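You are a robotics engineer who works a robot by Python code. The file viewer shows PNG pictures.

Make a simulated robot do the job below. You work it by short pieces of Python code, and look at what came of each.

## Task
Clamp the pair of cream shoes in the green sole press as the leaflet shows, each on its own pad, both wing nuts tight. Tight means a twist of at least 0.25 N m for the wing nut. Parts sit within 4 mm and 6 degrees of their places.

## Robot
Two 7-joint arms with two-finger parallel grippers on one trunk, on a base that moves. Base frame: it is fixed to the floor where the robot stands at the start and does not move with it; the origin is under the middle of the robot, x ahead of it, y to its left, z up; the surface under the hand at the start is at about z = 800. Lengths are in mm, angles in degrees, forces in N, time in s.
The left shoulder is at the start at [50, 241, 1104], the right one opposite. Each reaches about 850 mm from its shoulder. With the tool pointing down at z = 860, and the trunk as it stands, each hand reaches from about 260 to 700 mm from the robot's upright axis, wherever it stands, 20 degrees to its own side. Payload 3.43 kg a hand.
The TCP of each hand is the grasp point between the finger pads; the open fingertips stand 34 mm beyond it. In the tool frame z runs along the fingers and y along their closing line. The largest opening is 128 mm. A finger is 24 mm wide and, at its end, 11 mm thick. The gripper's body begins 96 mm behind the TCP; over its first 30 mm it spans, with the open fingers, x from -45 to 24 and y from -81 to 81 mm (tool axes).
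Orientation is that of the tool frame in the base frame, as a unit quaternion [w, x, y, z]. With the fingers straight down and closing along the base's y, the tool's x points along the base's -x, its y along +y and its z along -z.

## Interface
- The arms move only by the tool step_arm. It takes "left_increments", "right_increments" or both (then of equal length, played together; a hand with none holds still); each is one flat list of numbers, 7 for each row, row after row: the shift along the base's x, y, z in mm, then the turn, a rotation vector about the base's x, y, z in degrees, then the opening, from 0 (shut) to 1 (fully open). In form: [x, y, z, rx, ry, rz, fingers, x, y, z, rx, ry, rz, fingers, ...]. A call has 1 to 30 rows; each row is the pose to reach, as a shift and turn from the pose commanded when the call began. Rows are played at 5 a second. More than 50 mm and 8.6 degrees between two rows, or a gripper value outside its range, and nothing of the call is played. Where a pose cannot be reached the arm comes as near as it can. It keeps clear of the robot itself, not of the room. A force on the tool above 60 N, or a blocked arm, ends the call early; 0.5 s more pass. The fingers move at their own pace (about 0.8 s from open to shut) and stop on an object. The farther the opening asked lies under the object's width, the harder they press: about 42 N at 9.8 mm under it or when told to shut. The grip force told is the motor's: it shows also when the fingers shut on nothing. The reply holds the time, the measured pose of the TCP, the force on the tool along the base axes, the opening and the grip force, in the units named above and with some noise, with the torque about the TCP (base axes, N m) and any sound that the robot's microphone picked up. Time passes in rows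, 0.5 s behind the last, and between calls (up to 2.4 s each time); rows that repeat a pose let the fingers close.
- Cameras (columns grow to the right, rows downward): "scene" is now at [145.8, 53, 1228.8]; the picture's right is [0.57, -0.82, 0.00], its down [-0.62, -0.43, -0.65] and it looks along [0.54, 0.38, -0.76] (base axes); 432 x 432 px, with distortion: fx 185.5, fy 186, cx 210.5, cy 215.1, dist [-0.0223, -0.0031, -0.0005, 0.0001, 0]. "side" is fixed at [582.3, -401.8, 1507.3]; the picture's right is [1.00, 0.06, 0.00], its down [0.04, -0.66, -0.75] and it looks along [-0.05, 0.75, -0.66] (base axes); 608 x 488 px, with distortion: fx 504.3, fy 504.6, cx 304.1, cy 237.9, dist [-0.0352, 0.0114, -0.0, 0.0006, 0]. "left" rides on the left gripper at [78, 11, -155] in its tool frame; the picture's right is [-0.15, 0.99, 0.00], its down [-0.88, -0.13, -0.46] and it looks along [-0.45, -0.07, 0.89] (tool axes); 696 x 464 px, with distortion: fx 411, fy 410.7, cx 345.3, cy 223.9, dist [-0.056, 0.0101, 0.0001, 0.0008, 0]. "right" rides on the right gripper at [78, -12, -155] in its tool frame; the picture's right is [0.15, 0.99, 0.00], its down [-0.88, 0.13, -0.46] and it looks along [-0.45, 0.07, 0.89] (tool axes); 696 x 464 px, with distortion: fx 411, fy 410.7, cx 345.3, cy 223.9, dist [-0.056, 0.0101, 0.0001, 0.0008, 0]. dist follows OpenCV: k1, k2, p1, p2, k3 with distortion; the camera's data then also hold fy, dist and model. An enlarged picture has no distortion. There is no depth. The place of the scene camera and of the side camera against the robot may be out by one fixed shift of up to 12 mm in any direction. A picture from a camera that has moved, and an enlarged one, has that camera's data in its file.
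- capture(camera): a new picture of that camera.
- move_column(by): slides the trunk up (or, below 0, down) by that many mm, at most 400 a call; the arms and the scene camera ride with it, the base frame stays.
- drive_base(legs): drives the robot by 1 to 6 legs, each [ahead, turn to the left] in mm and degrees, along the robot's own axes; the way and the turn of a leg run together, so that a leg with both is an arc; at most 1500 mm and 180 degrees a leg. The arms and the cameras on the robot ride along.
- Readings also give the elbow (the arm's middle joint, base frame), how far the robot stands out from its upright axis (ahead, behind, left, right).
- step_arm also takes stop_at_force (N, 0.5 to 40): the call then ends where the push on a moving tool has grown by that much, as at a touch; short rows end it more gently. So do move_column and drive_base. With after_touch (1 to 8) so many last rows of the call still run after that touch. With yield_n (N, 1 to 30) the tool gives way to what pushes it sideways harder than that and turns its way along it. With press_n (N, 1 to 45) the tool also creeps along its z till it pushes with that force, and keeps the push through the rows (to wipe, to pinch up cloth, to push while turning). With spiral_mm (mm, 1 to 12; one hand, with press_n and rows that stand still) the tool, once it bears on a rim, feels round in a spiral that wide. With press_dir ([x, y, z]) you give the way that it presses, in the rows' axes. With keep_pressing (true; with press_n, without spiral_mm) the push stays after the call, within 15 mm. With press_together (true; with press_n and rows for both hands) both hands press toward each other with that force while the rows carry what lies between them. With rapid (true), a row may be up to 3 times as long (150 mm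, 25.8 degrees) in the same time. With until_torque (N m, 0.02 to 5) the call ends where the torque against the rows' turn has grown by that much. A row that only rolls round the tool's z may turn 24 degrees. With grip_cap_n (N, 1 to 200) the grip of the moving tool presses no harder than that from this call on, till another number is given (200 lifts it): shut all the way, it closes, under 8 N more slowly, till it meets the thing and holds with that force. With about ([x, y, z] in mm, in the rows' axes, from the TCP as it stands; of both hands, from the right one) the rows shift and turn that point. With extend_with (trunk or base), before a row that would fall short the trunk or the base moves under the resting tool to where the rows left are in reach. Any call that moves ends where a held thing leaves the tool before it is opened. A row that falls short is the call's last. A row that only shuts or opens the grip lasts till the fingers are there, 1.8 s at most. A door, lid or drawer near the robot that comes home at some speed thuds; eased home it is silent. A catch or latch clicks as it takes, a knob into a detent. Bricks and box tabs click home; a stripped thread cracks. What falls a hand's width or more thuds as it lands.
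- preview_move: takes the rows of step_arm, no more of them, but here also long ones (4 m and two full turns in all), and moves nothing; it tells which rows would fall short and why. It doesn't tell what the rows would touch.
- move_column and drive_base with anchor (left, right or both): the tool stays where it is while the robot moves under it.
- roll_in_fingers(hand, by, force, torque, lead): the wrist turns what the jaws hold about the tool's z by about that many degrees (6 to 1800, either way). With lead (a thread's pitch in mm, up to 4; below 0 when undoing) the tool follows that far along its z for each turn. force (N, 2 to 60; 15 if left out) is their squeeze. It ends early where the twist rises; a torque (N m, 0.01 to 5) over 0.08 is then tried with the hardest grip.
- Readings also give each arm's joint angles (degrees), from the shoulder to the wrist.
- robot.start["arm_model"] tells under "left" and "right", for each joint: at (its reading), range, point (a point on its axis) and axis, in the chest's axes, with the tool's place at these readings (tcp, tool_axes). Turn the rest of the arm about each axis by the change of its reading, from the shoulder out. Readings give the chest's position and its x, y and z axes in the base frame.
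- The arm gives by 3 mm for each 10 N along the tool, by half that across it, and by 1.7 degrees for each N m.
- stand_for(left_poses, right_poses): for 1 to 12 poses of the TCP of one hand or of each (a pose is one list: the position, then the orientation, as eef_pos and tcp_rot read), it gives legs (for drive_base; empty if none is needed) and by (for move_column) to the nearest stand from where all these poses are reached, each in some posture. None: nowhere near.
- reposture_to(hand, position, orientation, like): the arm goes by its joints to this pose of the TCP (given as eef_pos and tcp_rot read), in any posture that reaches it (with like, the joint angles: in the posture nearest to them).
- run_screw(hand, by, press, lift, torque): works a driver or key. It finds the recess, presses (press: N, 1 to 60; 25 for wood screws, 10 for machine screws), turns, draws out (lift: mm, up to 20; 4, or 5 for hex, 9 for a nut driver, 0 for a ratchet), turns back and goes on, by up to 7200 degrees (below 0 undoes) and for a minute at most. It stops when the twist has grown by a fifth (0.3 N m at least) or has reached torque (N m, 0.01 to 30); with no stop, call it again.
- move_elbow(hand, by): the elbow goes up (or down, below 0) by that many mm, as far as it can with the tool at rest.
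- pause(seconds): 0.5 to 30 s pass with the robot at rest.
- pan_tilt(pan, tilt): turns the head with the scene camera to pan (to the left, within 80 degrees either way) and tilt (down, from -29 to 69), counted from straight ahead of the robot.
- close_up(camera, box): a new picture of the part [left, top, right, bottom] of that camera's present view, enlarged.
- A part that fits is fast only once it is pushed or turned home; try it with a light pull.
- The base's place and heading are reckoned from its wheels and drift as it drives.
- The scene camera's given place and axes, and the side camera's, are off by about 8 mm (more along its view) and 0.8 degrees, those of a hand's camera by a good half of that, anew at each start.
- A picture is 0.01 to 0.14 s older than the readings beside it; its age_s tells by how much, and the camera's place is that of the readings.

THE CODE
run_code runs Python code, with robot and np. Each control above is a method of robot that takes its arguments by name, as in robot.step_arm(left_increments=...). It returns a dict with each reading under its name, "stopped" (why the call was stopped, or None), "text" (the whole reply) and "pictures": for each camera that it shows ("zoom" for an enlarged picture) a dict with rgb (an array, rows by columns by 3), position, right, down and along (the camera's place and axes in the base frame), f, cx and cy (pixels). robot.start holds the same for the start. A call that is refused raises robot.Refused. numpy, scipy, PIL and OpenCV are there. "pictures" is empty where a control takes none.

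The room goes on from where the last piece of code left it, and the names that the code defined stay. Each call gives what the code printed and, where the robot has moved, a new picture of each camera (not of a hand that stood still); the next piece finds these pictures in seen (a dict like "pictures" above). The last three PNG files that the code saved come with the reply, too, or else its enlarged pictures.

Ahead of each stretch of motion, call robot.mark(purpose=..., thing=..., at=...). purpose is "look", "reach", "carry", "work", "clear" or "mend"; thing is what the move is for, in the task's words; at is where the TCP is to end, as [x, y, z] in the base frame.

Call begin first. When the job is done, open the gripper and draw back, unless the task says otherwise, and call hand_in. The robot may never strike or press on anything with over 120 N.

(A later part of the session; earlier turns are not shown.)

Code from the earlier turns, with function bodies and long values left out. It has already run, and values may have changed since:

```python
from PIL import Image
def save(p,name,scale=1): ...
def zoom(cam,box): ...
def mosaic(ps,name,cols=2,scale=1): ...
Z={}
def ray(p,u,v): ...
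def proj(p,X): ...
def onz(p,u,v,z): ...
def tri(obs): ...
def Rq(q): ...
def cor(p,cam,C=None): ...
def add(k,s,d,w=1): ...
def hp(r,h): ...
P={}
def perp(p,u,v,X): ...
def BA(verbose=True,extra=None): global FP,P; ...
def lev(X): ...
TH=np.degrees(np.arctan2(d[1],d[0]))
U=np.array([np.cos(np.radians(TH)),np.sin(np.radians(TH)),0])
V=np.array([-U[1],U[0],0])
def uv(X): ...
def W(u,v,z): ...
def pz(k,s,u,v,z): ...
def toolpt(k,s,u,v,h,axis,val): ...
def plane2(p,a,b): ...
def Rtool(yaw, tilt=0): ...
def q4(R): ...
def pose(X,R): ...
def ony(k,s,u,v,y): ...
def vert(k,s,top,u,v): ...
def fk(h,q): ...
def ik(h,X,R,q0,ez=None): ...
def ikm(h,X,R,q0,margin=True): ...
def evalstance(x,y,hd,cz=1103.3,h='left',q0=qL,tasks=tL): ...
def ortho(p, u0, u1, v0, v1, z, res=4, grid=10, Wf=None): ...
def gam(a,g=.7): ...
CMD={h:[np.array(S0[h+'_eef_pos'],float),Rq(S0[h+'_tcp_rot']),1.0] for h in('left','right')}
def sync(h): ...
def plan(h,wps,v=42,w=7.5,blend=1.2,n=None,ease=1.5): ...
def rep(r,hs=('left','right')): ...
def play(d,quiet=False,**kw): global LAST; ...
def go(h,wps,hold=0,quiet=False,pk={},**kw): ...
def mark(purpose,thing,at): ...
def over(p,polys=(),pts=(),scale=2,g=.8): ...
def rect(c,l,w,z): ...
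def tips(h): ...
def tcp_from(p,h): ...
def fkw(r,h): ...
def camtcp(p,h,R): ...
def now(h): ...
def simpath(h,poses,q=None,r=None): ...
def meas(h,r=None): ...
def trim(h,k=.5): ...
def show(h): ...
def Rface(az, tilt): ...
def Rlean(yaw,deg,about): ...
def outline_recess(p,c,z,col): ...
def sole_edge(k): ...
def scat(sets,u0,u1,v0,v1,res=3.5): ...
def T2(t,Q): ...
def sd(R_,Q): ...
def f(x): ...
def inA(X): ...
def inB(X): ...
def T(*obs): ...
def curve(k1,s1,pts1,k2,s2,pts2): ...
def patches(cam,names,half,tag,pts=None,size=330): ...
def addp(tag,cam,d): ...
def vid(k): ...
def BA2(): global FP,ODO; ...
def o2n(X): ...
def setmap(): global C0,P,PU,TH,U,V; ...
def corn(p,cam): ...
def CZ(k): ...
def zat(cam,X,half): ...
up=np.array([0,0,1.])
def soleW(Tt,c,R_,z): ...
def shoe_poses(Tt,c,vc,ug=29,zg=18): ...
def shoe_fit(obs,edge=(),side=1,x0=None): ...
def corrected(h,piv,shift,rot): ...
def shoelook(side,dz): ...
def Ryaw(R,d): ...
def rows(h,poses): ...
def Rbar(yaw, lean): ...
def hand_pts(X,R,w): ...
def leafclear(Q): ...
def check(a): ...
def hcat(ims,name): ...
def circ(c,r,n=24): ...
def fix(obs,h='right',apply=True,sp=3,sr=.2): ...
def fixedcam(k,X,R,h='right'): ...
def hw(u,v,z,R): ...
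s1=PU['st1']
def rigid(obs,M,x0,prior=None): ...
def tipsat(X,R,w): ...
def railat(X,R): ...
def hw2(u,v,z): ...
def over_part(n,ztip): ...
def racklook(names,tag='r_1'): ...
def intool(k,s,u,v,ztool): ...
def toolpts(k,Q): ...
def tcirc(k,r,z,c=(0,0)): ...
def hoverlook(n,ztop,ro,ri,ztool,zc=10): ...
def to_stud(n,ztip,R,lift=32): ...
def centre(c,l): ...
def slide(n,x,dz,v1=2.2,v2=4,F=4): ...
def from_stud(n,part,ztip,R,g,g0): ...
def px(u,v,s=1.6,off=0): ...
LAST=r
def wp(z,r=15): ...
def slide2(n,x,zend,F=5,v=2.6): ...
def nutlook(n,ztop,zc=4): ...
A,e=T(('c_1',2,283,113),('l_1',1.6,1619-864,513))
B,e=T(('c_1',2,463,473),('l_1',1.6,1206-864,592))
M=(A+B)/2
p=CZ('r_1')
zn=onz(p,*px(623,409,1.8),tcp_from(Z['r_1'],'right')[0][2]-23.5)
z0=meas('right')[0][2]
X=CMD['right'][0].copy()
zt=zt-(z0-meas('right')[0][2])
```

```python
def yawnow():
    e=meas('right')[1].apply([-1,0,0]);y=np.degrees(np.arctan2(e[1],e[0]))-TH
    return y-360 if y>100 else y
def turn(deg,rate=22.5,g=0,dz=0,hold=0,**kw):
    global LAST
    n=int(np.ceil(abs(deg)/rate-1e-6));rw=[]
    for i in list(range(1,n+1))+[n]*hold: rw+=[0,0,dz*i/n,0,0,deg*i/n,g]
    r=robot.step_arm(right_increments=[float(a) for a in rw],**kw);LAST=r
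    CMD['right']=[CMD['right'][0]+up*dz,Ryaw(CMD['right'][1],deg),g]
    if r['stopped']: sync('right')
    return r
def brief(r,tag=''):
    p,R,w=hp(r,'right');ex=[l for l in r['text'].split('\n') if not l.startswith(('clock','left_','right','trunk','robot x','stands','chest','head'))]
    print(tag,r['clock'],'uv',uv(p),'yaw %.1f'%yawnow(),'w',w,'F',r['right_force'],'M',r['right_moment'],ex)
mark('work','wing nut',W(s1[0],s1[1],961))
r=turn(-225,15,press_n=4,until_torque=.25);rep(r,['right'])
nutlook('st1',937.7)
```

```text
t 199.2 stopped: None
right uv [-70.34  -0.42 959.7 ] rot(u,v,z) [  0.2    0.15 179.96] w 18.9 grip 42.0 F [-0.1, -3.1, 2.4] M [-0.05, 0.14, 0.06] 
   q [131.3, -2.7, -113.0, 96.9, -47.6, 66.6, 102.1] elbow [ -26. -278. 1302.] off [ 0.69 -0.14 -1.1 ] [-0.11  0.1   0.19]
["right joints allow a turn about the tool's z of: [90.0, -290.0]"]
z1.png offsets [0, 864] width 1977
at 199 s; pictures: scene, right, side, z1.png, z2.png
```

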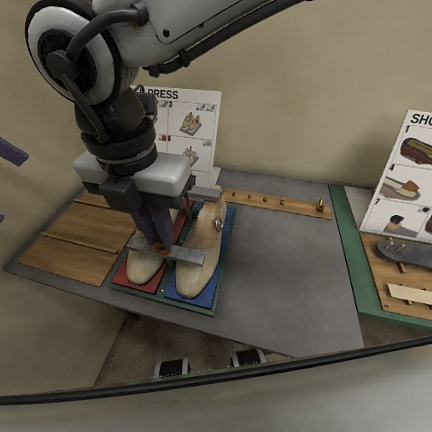

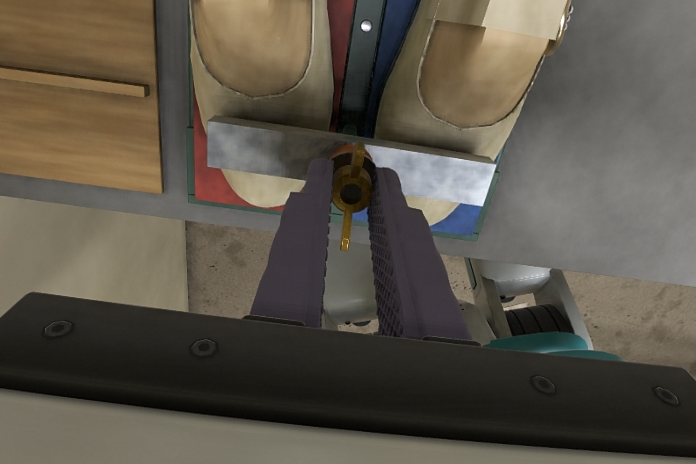

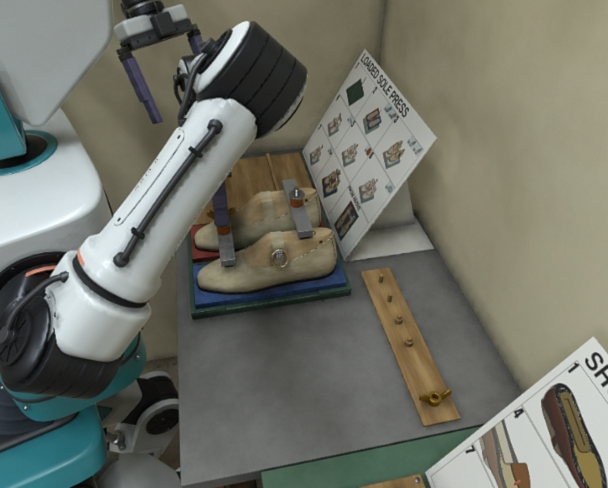

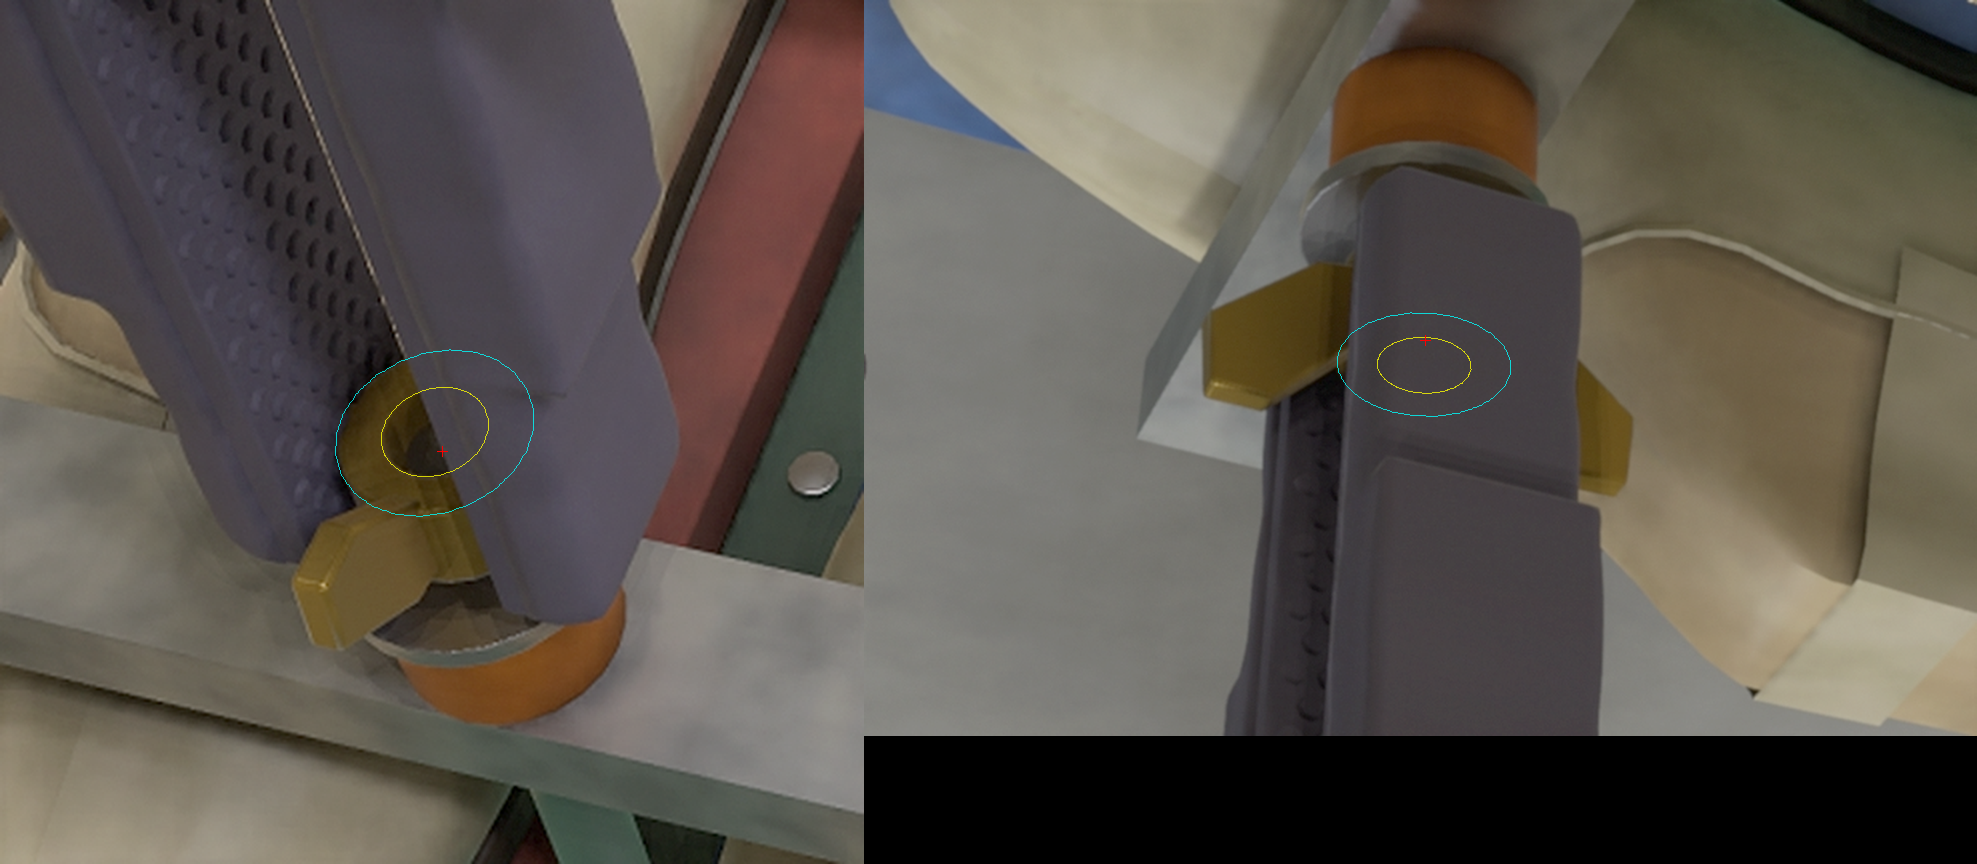

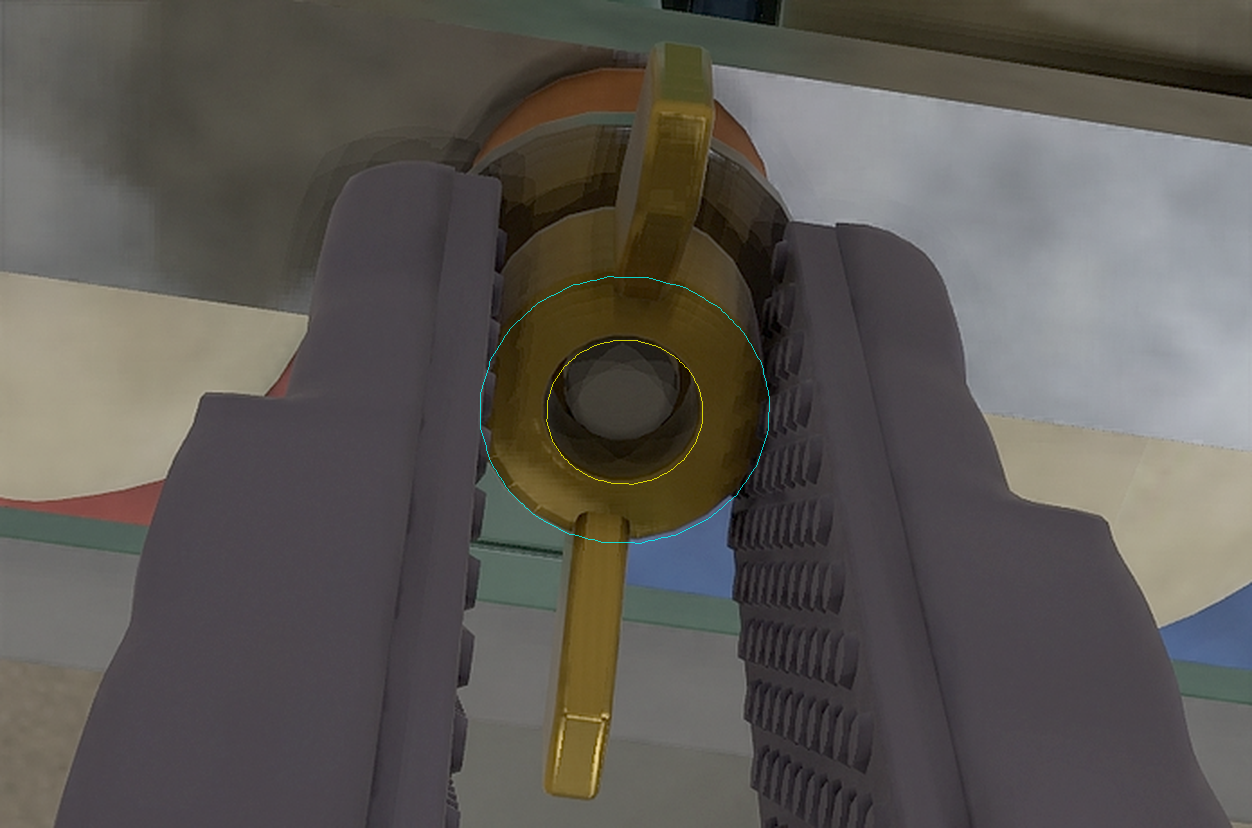

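```python
def regrip(back=180,shift=np.zeros(3)):
    global LAST
    n=int(np.ceil(back/23.9));s=list(shift);sh=np.linalg.norm(shift)>0
    rw=[0,0,0,0,0,0,.5]
    if sh: rw+=s+[0,0,6,.5]
    b0=6 if sh else 0;n=int(np.ceil((back-b0)/23.9))
    for i in range(1,n+1): rw+=s+[0,0,b0+(back-b0)*i/n,.5 if i<n else .3]
    rw+=s+[0,0,back,0]
    r=robot.step_arm(right_increments=[float(a) for a in rw]);LAST=r
    CMD['right']=[CMD['right'][0]+shift,Ryaw(CMD['right'][1],back),0]
    return r
def stroke(deg=-180,rate=22.5,tq=.2,dz=-.75):
    try: return turn(deg,rate,dz=dz,until_torque=tq)
    except robot.Refused as e:
        print('refused',e);return turn(deg,rate,until_torque=tq)
mark('work','wing nut',W(s1[0],s1[1],959))
r=regrip(180,np.array([0,-.3,1.2]));brief(r,'regrip')
if not r['stopped']:
    r=stroke();brief(r,'turn')
rep(r,['right'])
nutlook('st1',936.95)
```

```text
regrip 203.4 uv [-69.8   -0.36 959.5 ] yaw 0.3 w 18.9 F [0.7, -1.9, 0.1] M [0.05, 0.0, 0.03] []
turn 205.6 uv [-71.4   -0.13 958.6 ] yaw -180.0 w 18.9 F [1.4, -2.8, 0.3] M [0.0, -0.03, 0.05] []
t 205.6 stopped: None
right uv [-71.4   -0.13 958.6 ] rot(u,v,z) [  -0.2    -0.15 -179.92] w 18.9 grip 42.3 F [1.4, -2.8, 0.3] M [0.0, -0.03, 0.05] 
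   q [130.6, -2.5, -112.4, 96.9, -48.5, 67.0, 102.6] elbow [ -25. -276. 1301.] off [-0.41  0.16 -2.65] [-0.11  0.1   0.31]
["right joints allow a turn about the tool's z of: [90.0, -290.0]"]
z1.png offsets [0, 864] width 1977
at 206 s; pictures: scene, side, z1.png, z2.png
```

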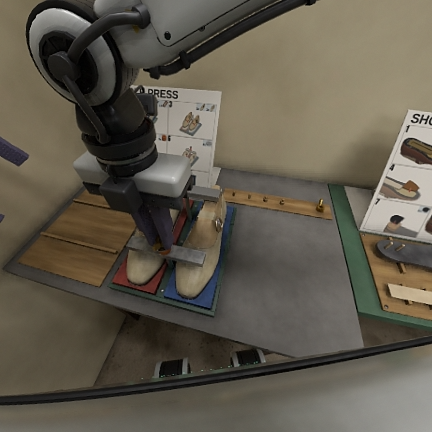

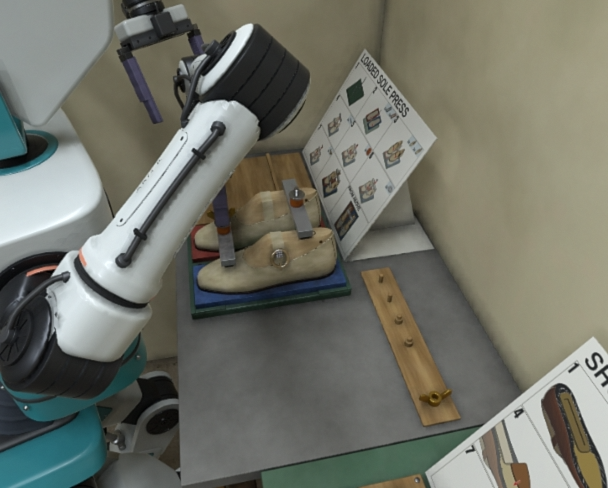

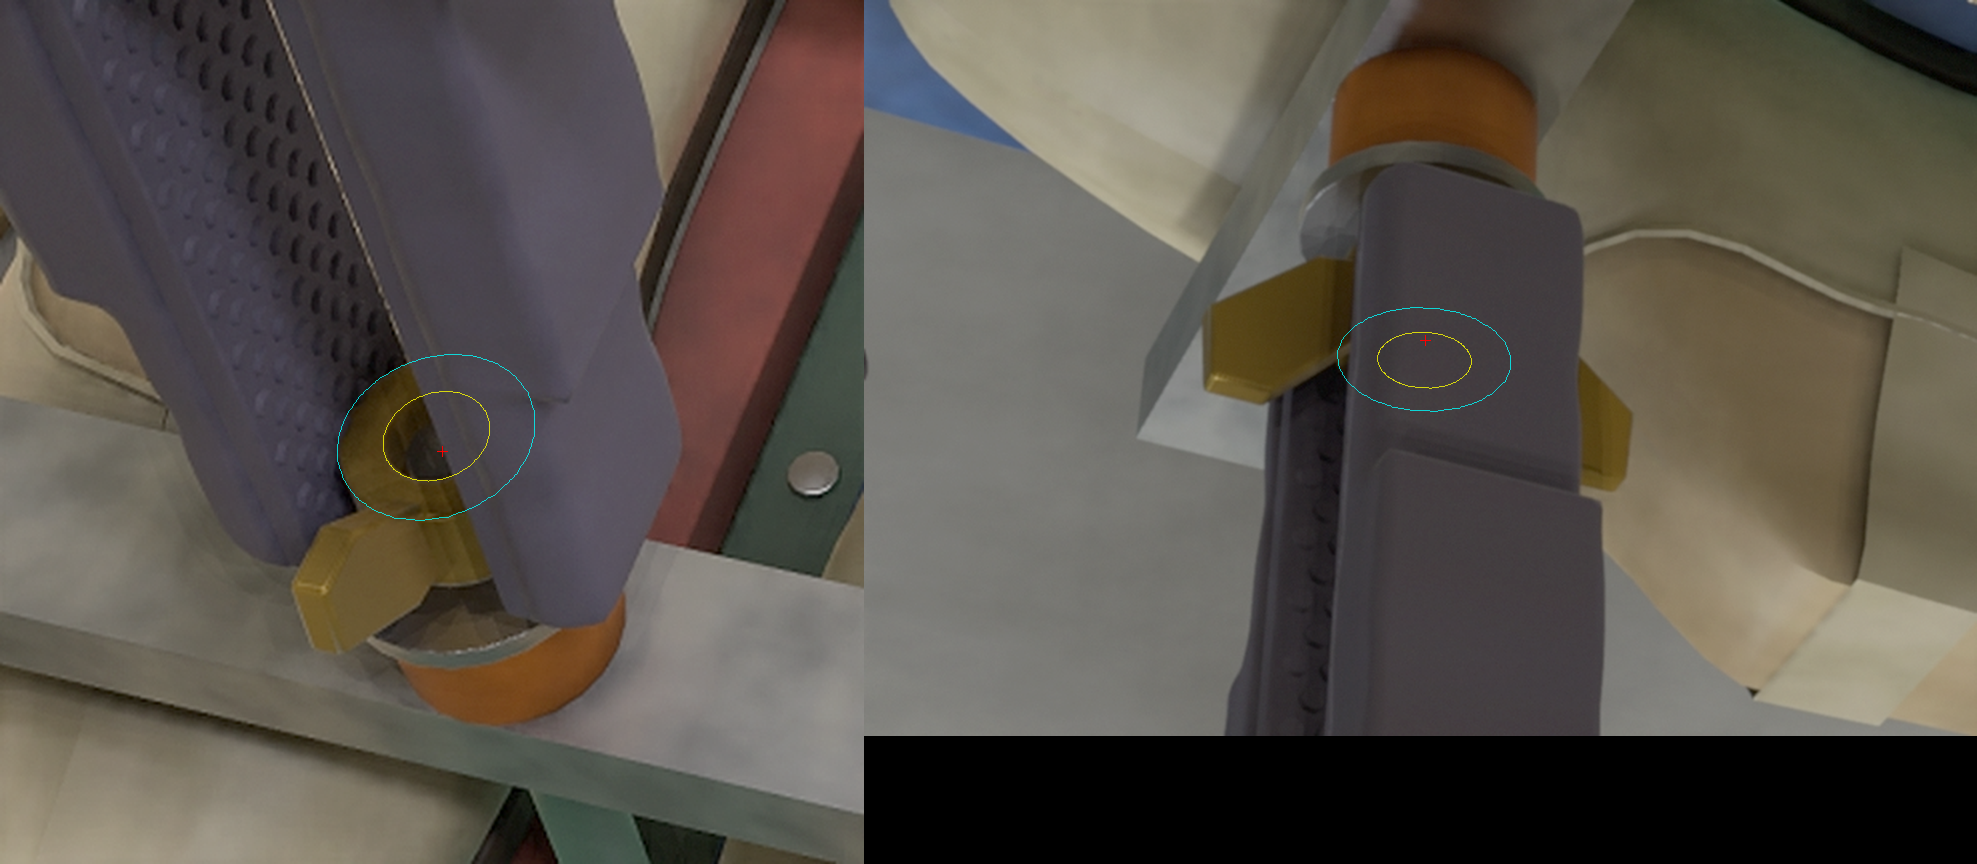

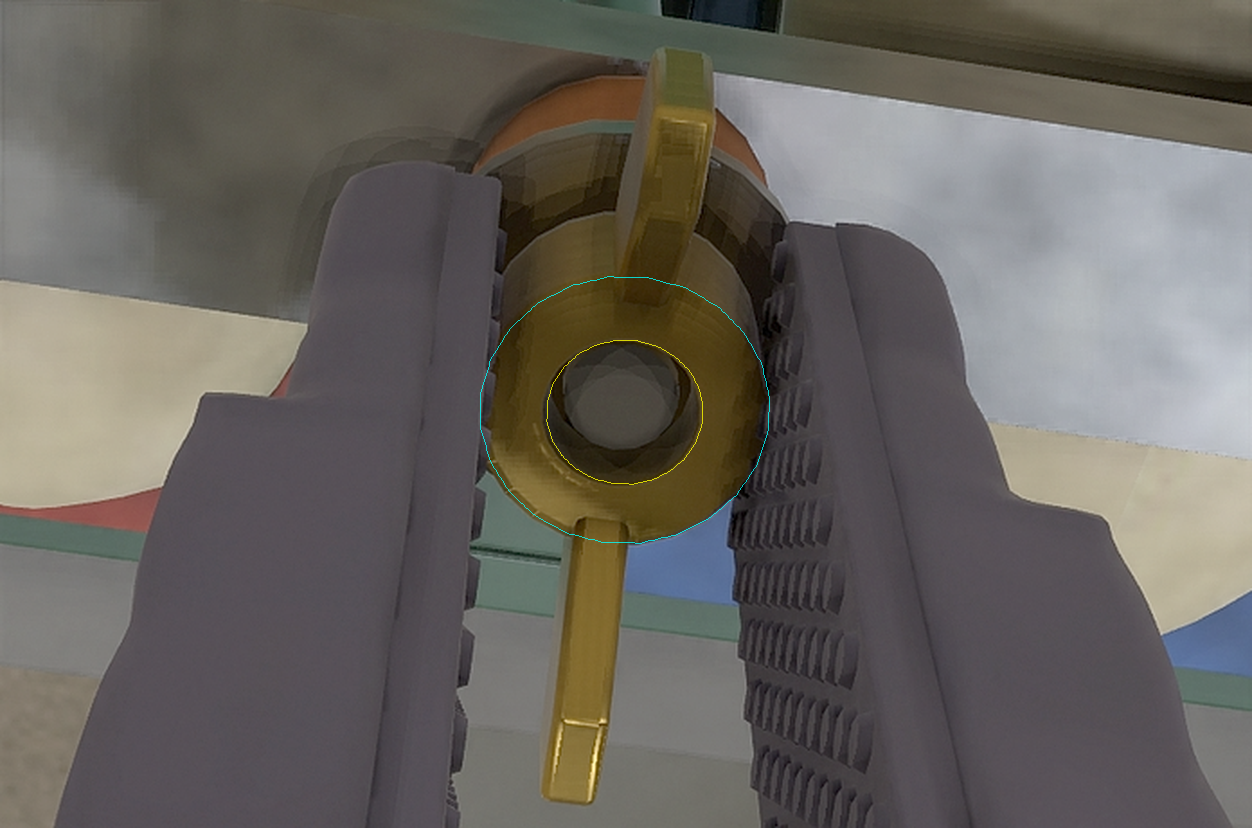

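```python
for i in range(4):
    r=regrip(180,np.array([.15,-.35,1.2]) if i==0 else np.zeros(3));brief(r,'regrip')
    if r['stopped'] or abs(r['right_gripper_width']-18.9)>1: break
    r=stroke();brief(r,'turn')
    if r['stopped']: break
nutlook('st1',936.95-.75*(i+1))
```

```text
regrip 208.9 uv [-70.45  -0.08 958.8 ] yaw 0.2 w 18.9 F [0.5, -1.5, -0.4] M [-0.06, -0.03, 0.07] []
turn 210.9 uv [-70.11   1.17 959.8 ] yaw -180.2 w 18.9 F [1.6, -2.1, 1.0] M [-0.06, -0.07, 0.02] []
regrip 214.7 uv [-71.27  -0.06 959.7 ] yaw 0.1 w 18.9 F [0.8, -0.2, 0.0] M [0.04, -0.03, 0.01] []
turn 216.8 uv [-71.78  -1.16 959.9 ] yaw -179.9 w 18.9 F [-2.0, -1.2, 2.0] M [-0.03, -0.03, 0.06] []
regrip 219.9 uv [-69.41  -0.05 959.2 ] yaw 0.2 w 18.9 F [1.7, -2.1, 0.5] M [-0.01, -0.04, 0.08] []
turn 221.9 uv [-70.77   0.63 958.2 ] yaw -180.0 w 18.9 F [0.2, -0.8, 0.2] M [0.0, 0.01, -0.01] []
regrip 225.7 uv [-70.41   0.43 958.3 ] yaw 0.3 w 18.9 F [0.2, -1.8, -0.2] M [-0.04, -0.06, 0.01] []
turn 227.7 uv [-69.3    0.33 956.4 ] yaw -180.1 w 18.9 F [0.0, -0.6, 0.7] M [0.0, 0.01, 0.04] []
z1.png offsets [0, 864] width 1977
at 228 s; pictures: scene, side, z1.png, z2.png
```

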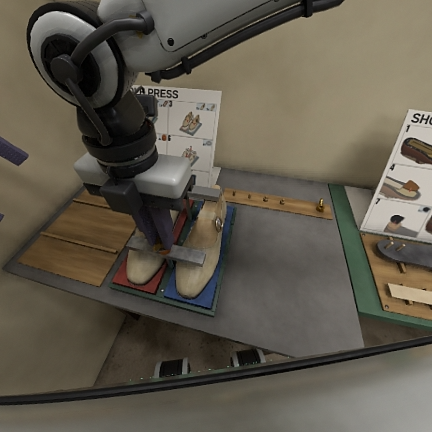

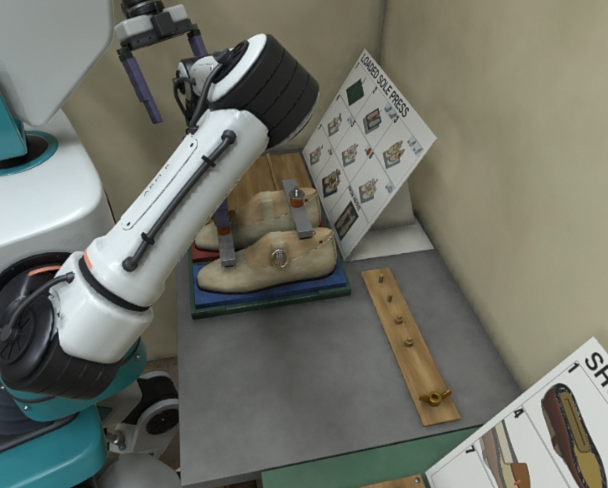

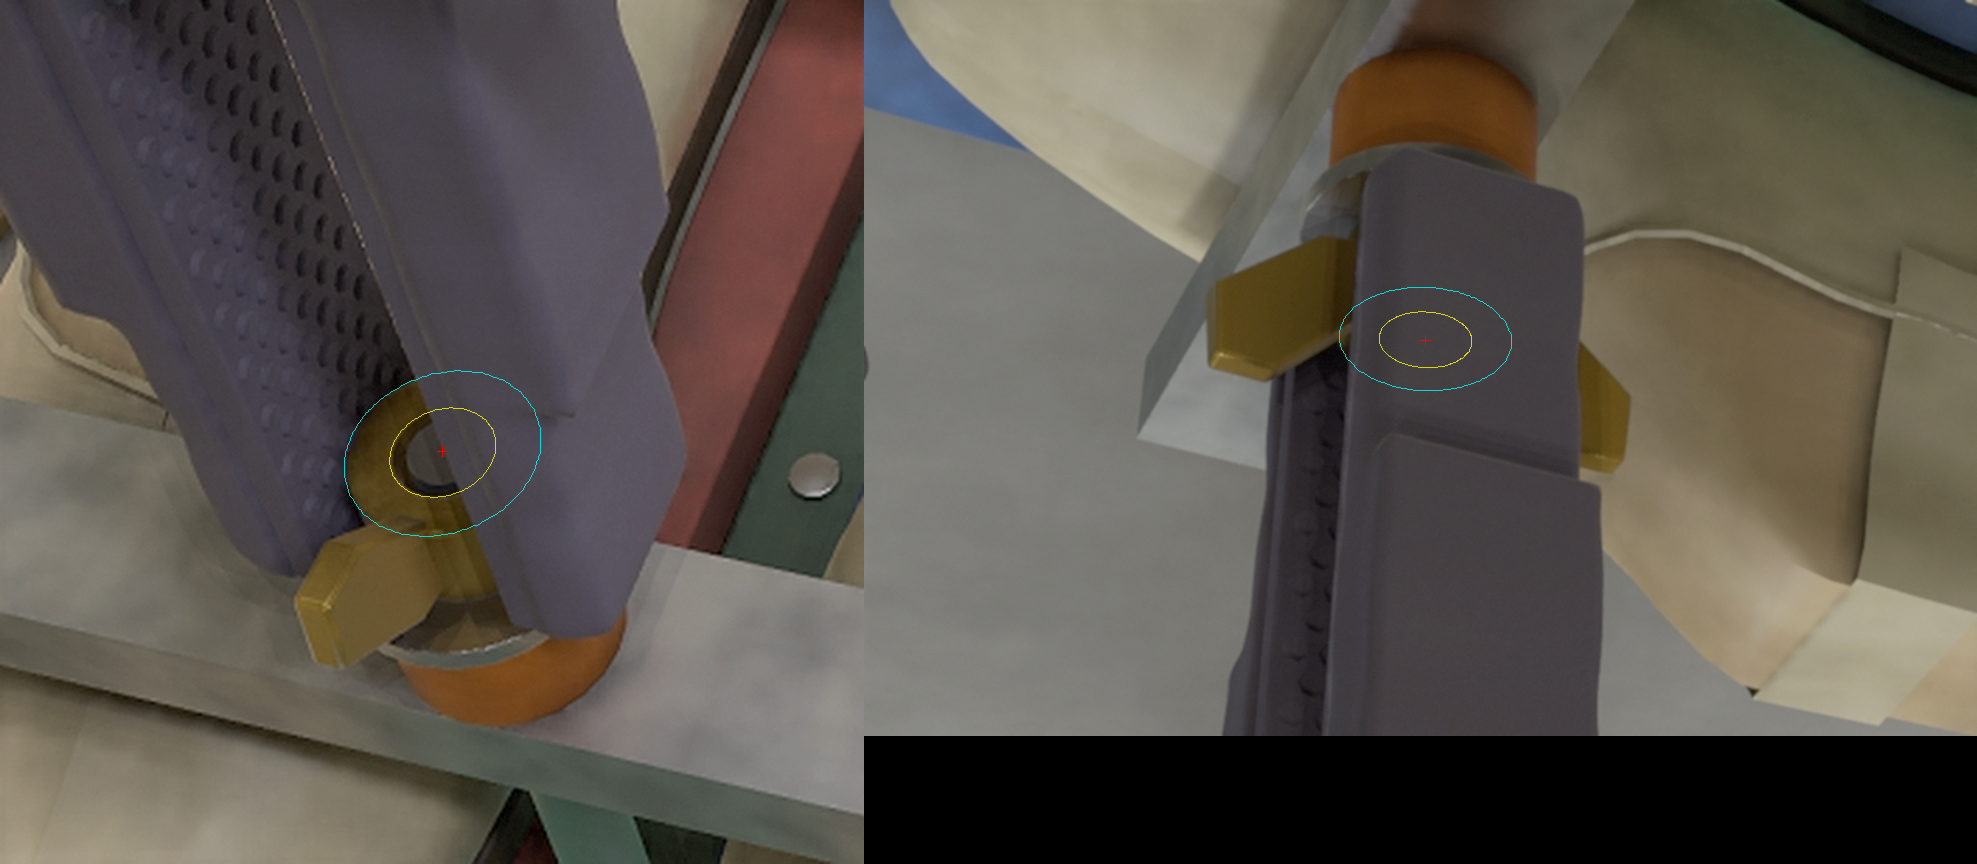

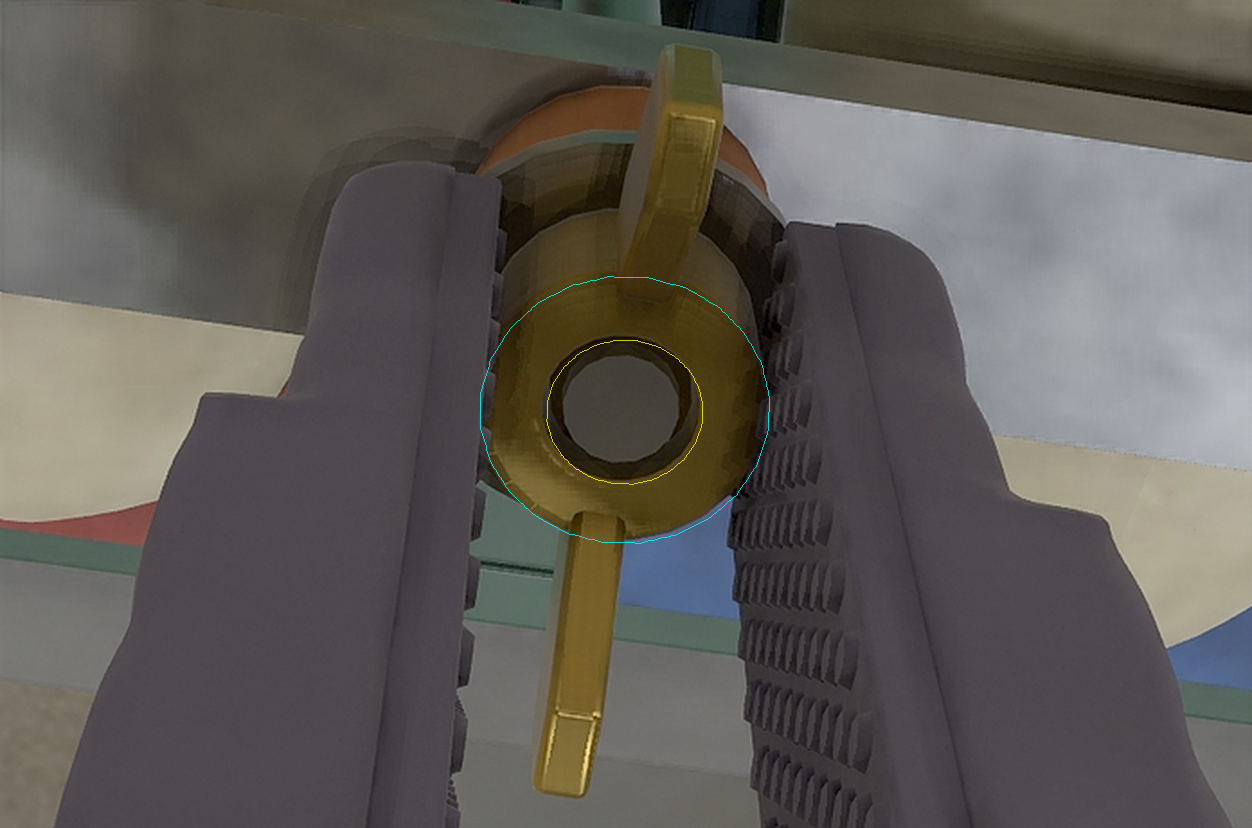

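```python
c=P['st1']*[1,1,0]
Z['c_1']=zat('scene',P['st1']-up*10,14)
Image.fromarray(over(CZ('c_1'),[circ(c+up*920.3,10),circ(c+up*922,10),circ(c+up*920.3,15),circ(c+up*933.95,10)],[],2.5,.6)).save('z1.png')
```

```text
at 228 s; pictures: z1.png
```

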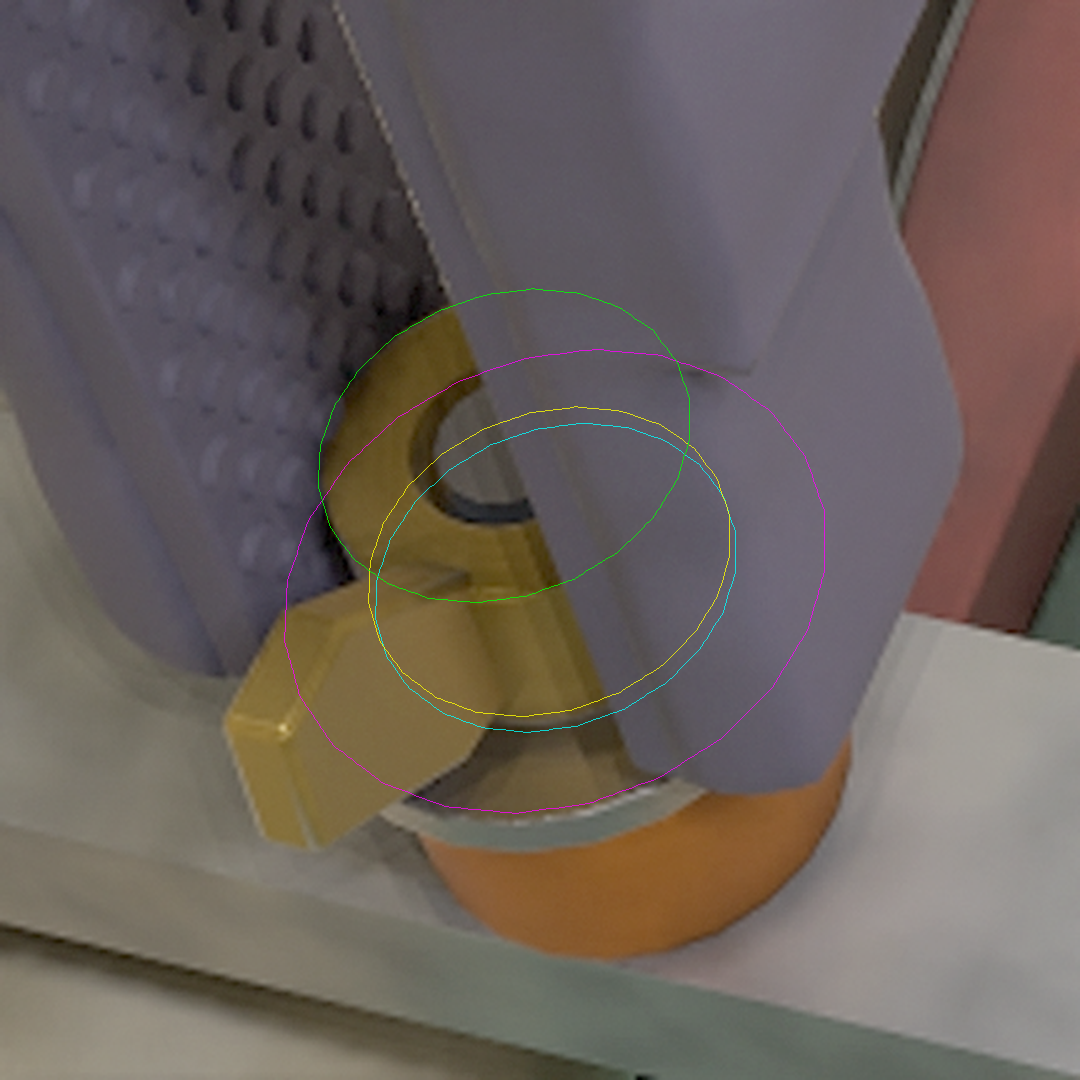

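```python
for i in range(2):
    r=regrip(180);brief(r,'regrip')
    if r['stopped'] or abs(r['right_gripper_width']-18.9)>1: break
    r=stroke(rate=11.25,tq=.35);brief(r,'turn')
    if r['stopped'] or r['right_moment'][2]>.15: break
nutlook('st1',933.95-.75*(i+1))
```

```text
regrip 231.1 uv [-69.3    0.33 956.5 ] yaw 0.0 w 18.9 F [0.8, -1.9, 1.2] M [-0.1, -0.06, 0.08] []
turn 234.7 uv [-71.24   0.45 956.3 ] yaw -180.2 w 18.9 F [0.4, -2.6, 0.8] M [-0.01, 0.0, 0.03] []
regrip 238.0 uv [-71.31   0.57 956.2 ] yaw 0.2 w 18.9 F [0.9, -2.1, 0.5] M [-0.06, -0.01, 0.07] []
turn 241.9 uv [-70.82  -0.29 956.  ] yaw -180.1 w 17.6 F [2.7, -3.5, 0.2] M [-0.01, -0.03, 0.04] []
z1.png offsets [0, 864] width 1977
at 242 s; pictures: scene, side, z1.png, z2.png
```

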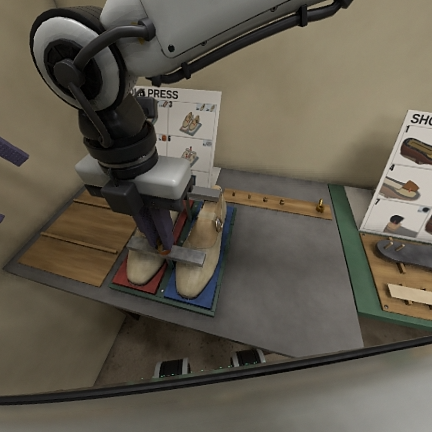

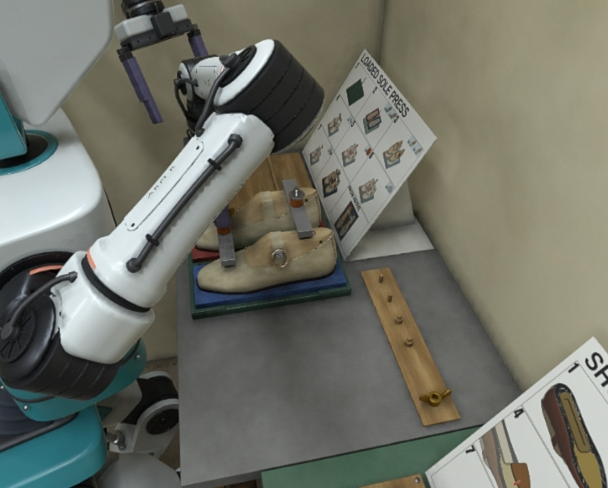

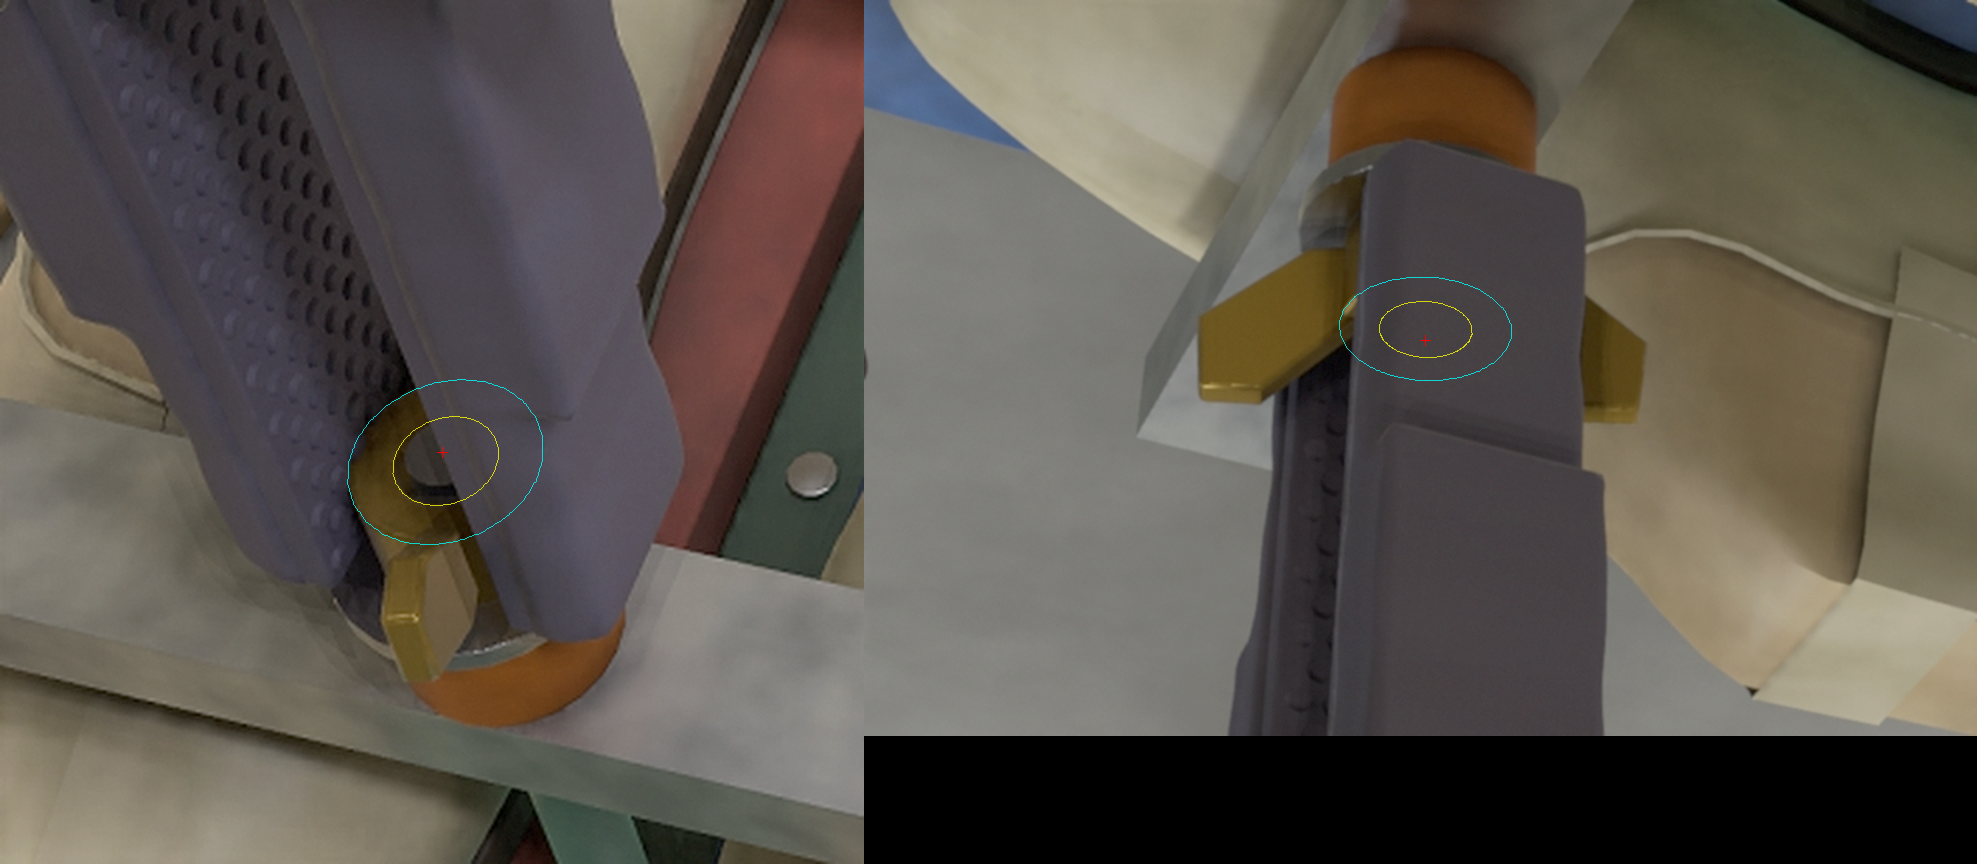

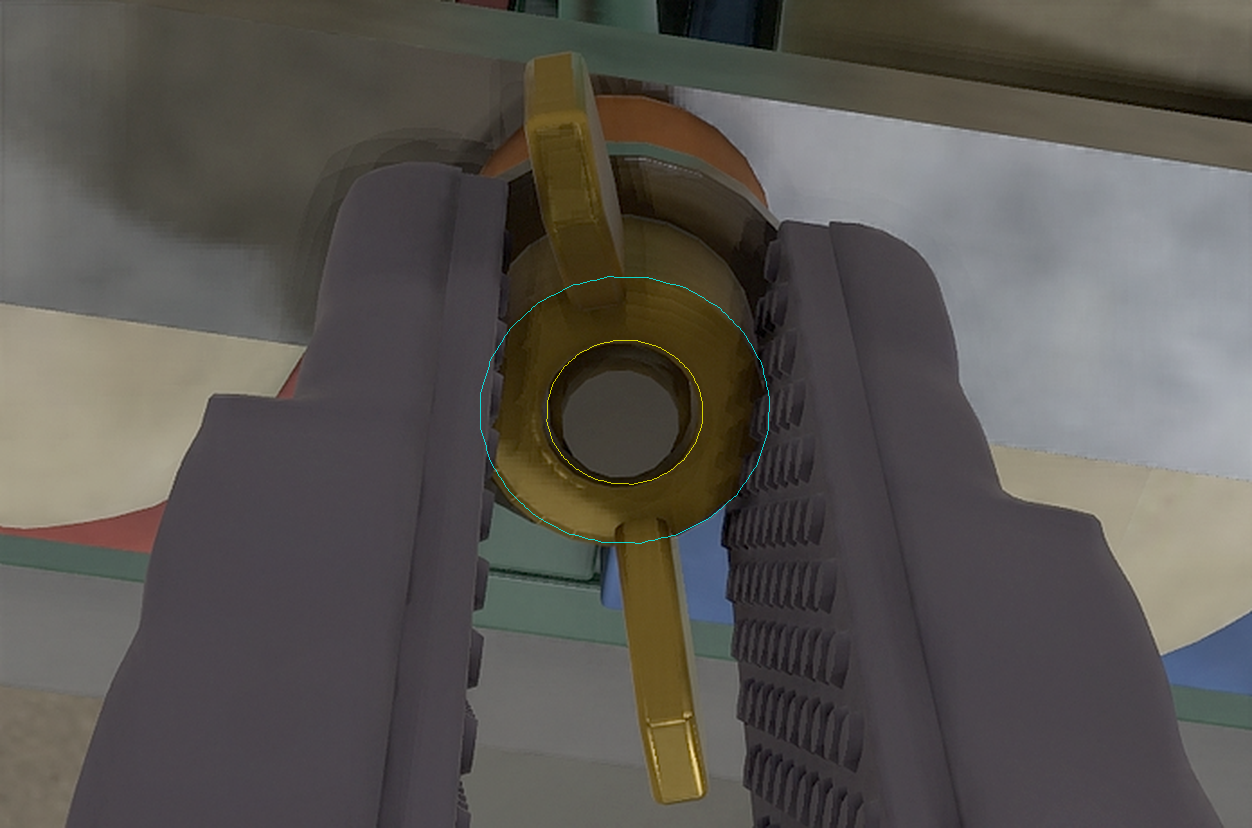

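```python
r=turn(-50,4,until_torque=.35);brief(r,'tighten');rep(r,['right'])
nutlook('st1',932.5)
```

```text
tighten 243.5 uv [-71.23  -0.28 955.9 ] yaw -191.3 w 17.5 F [1.1, -0.5, 1.2] M [-0.03, 0.0, -0.1] ['stopped in row 4 (right hand): the torque grew by the amount asked; the commanded pose is now the measured one']
t 243.5 stopped: stopped in row 4 (right hand): the torque grew by the amount asked; the commanded pose is now the measured one
right uv [-71.23  -0.28 955.9 ] rot(u,v,z) [  0.07   0.5  168.8 ] w 17.5 grip 41.8 F [1.1, -0.5, 1.2] M [-0.03, 0.0, -0.1] 
   q [129.6, -2.4, -111.9, 96.9, -49.7, 67.6, 114.6] elbow [ -21. -275. 1293.] off [ 0.08  0.18 -0.06] [-0.04  0.05  0.1 ]
["right joints allow a turn about the tool's z of: [80.0, -300.0]", 'stopped in row 4 (right hand): the torque grew by the amount asked; the commanded pose is now the measured one']
z1.png offsets [0, 864] width 1977
at 243 s; pictures: scene, right, side, z1.png, z2.png
```

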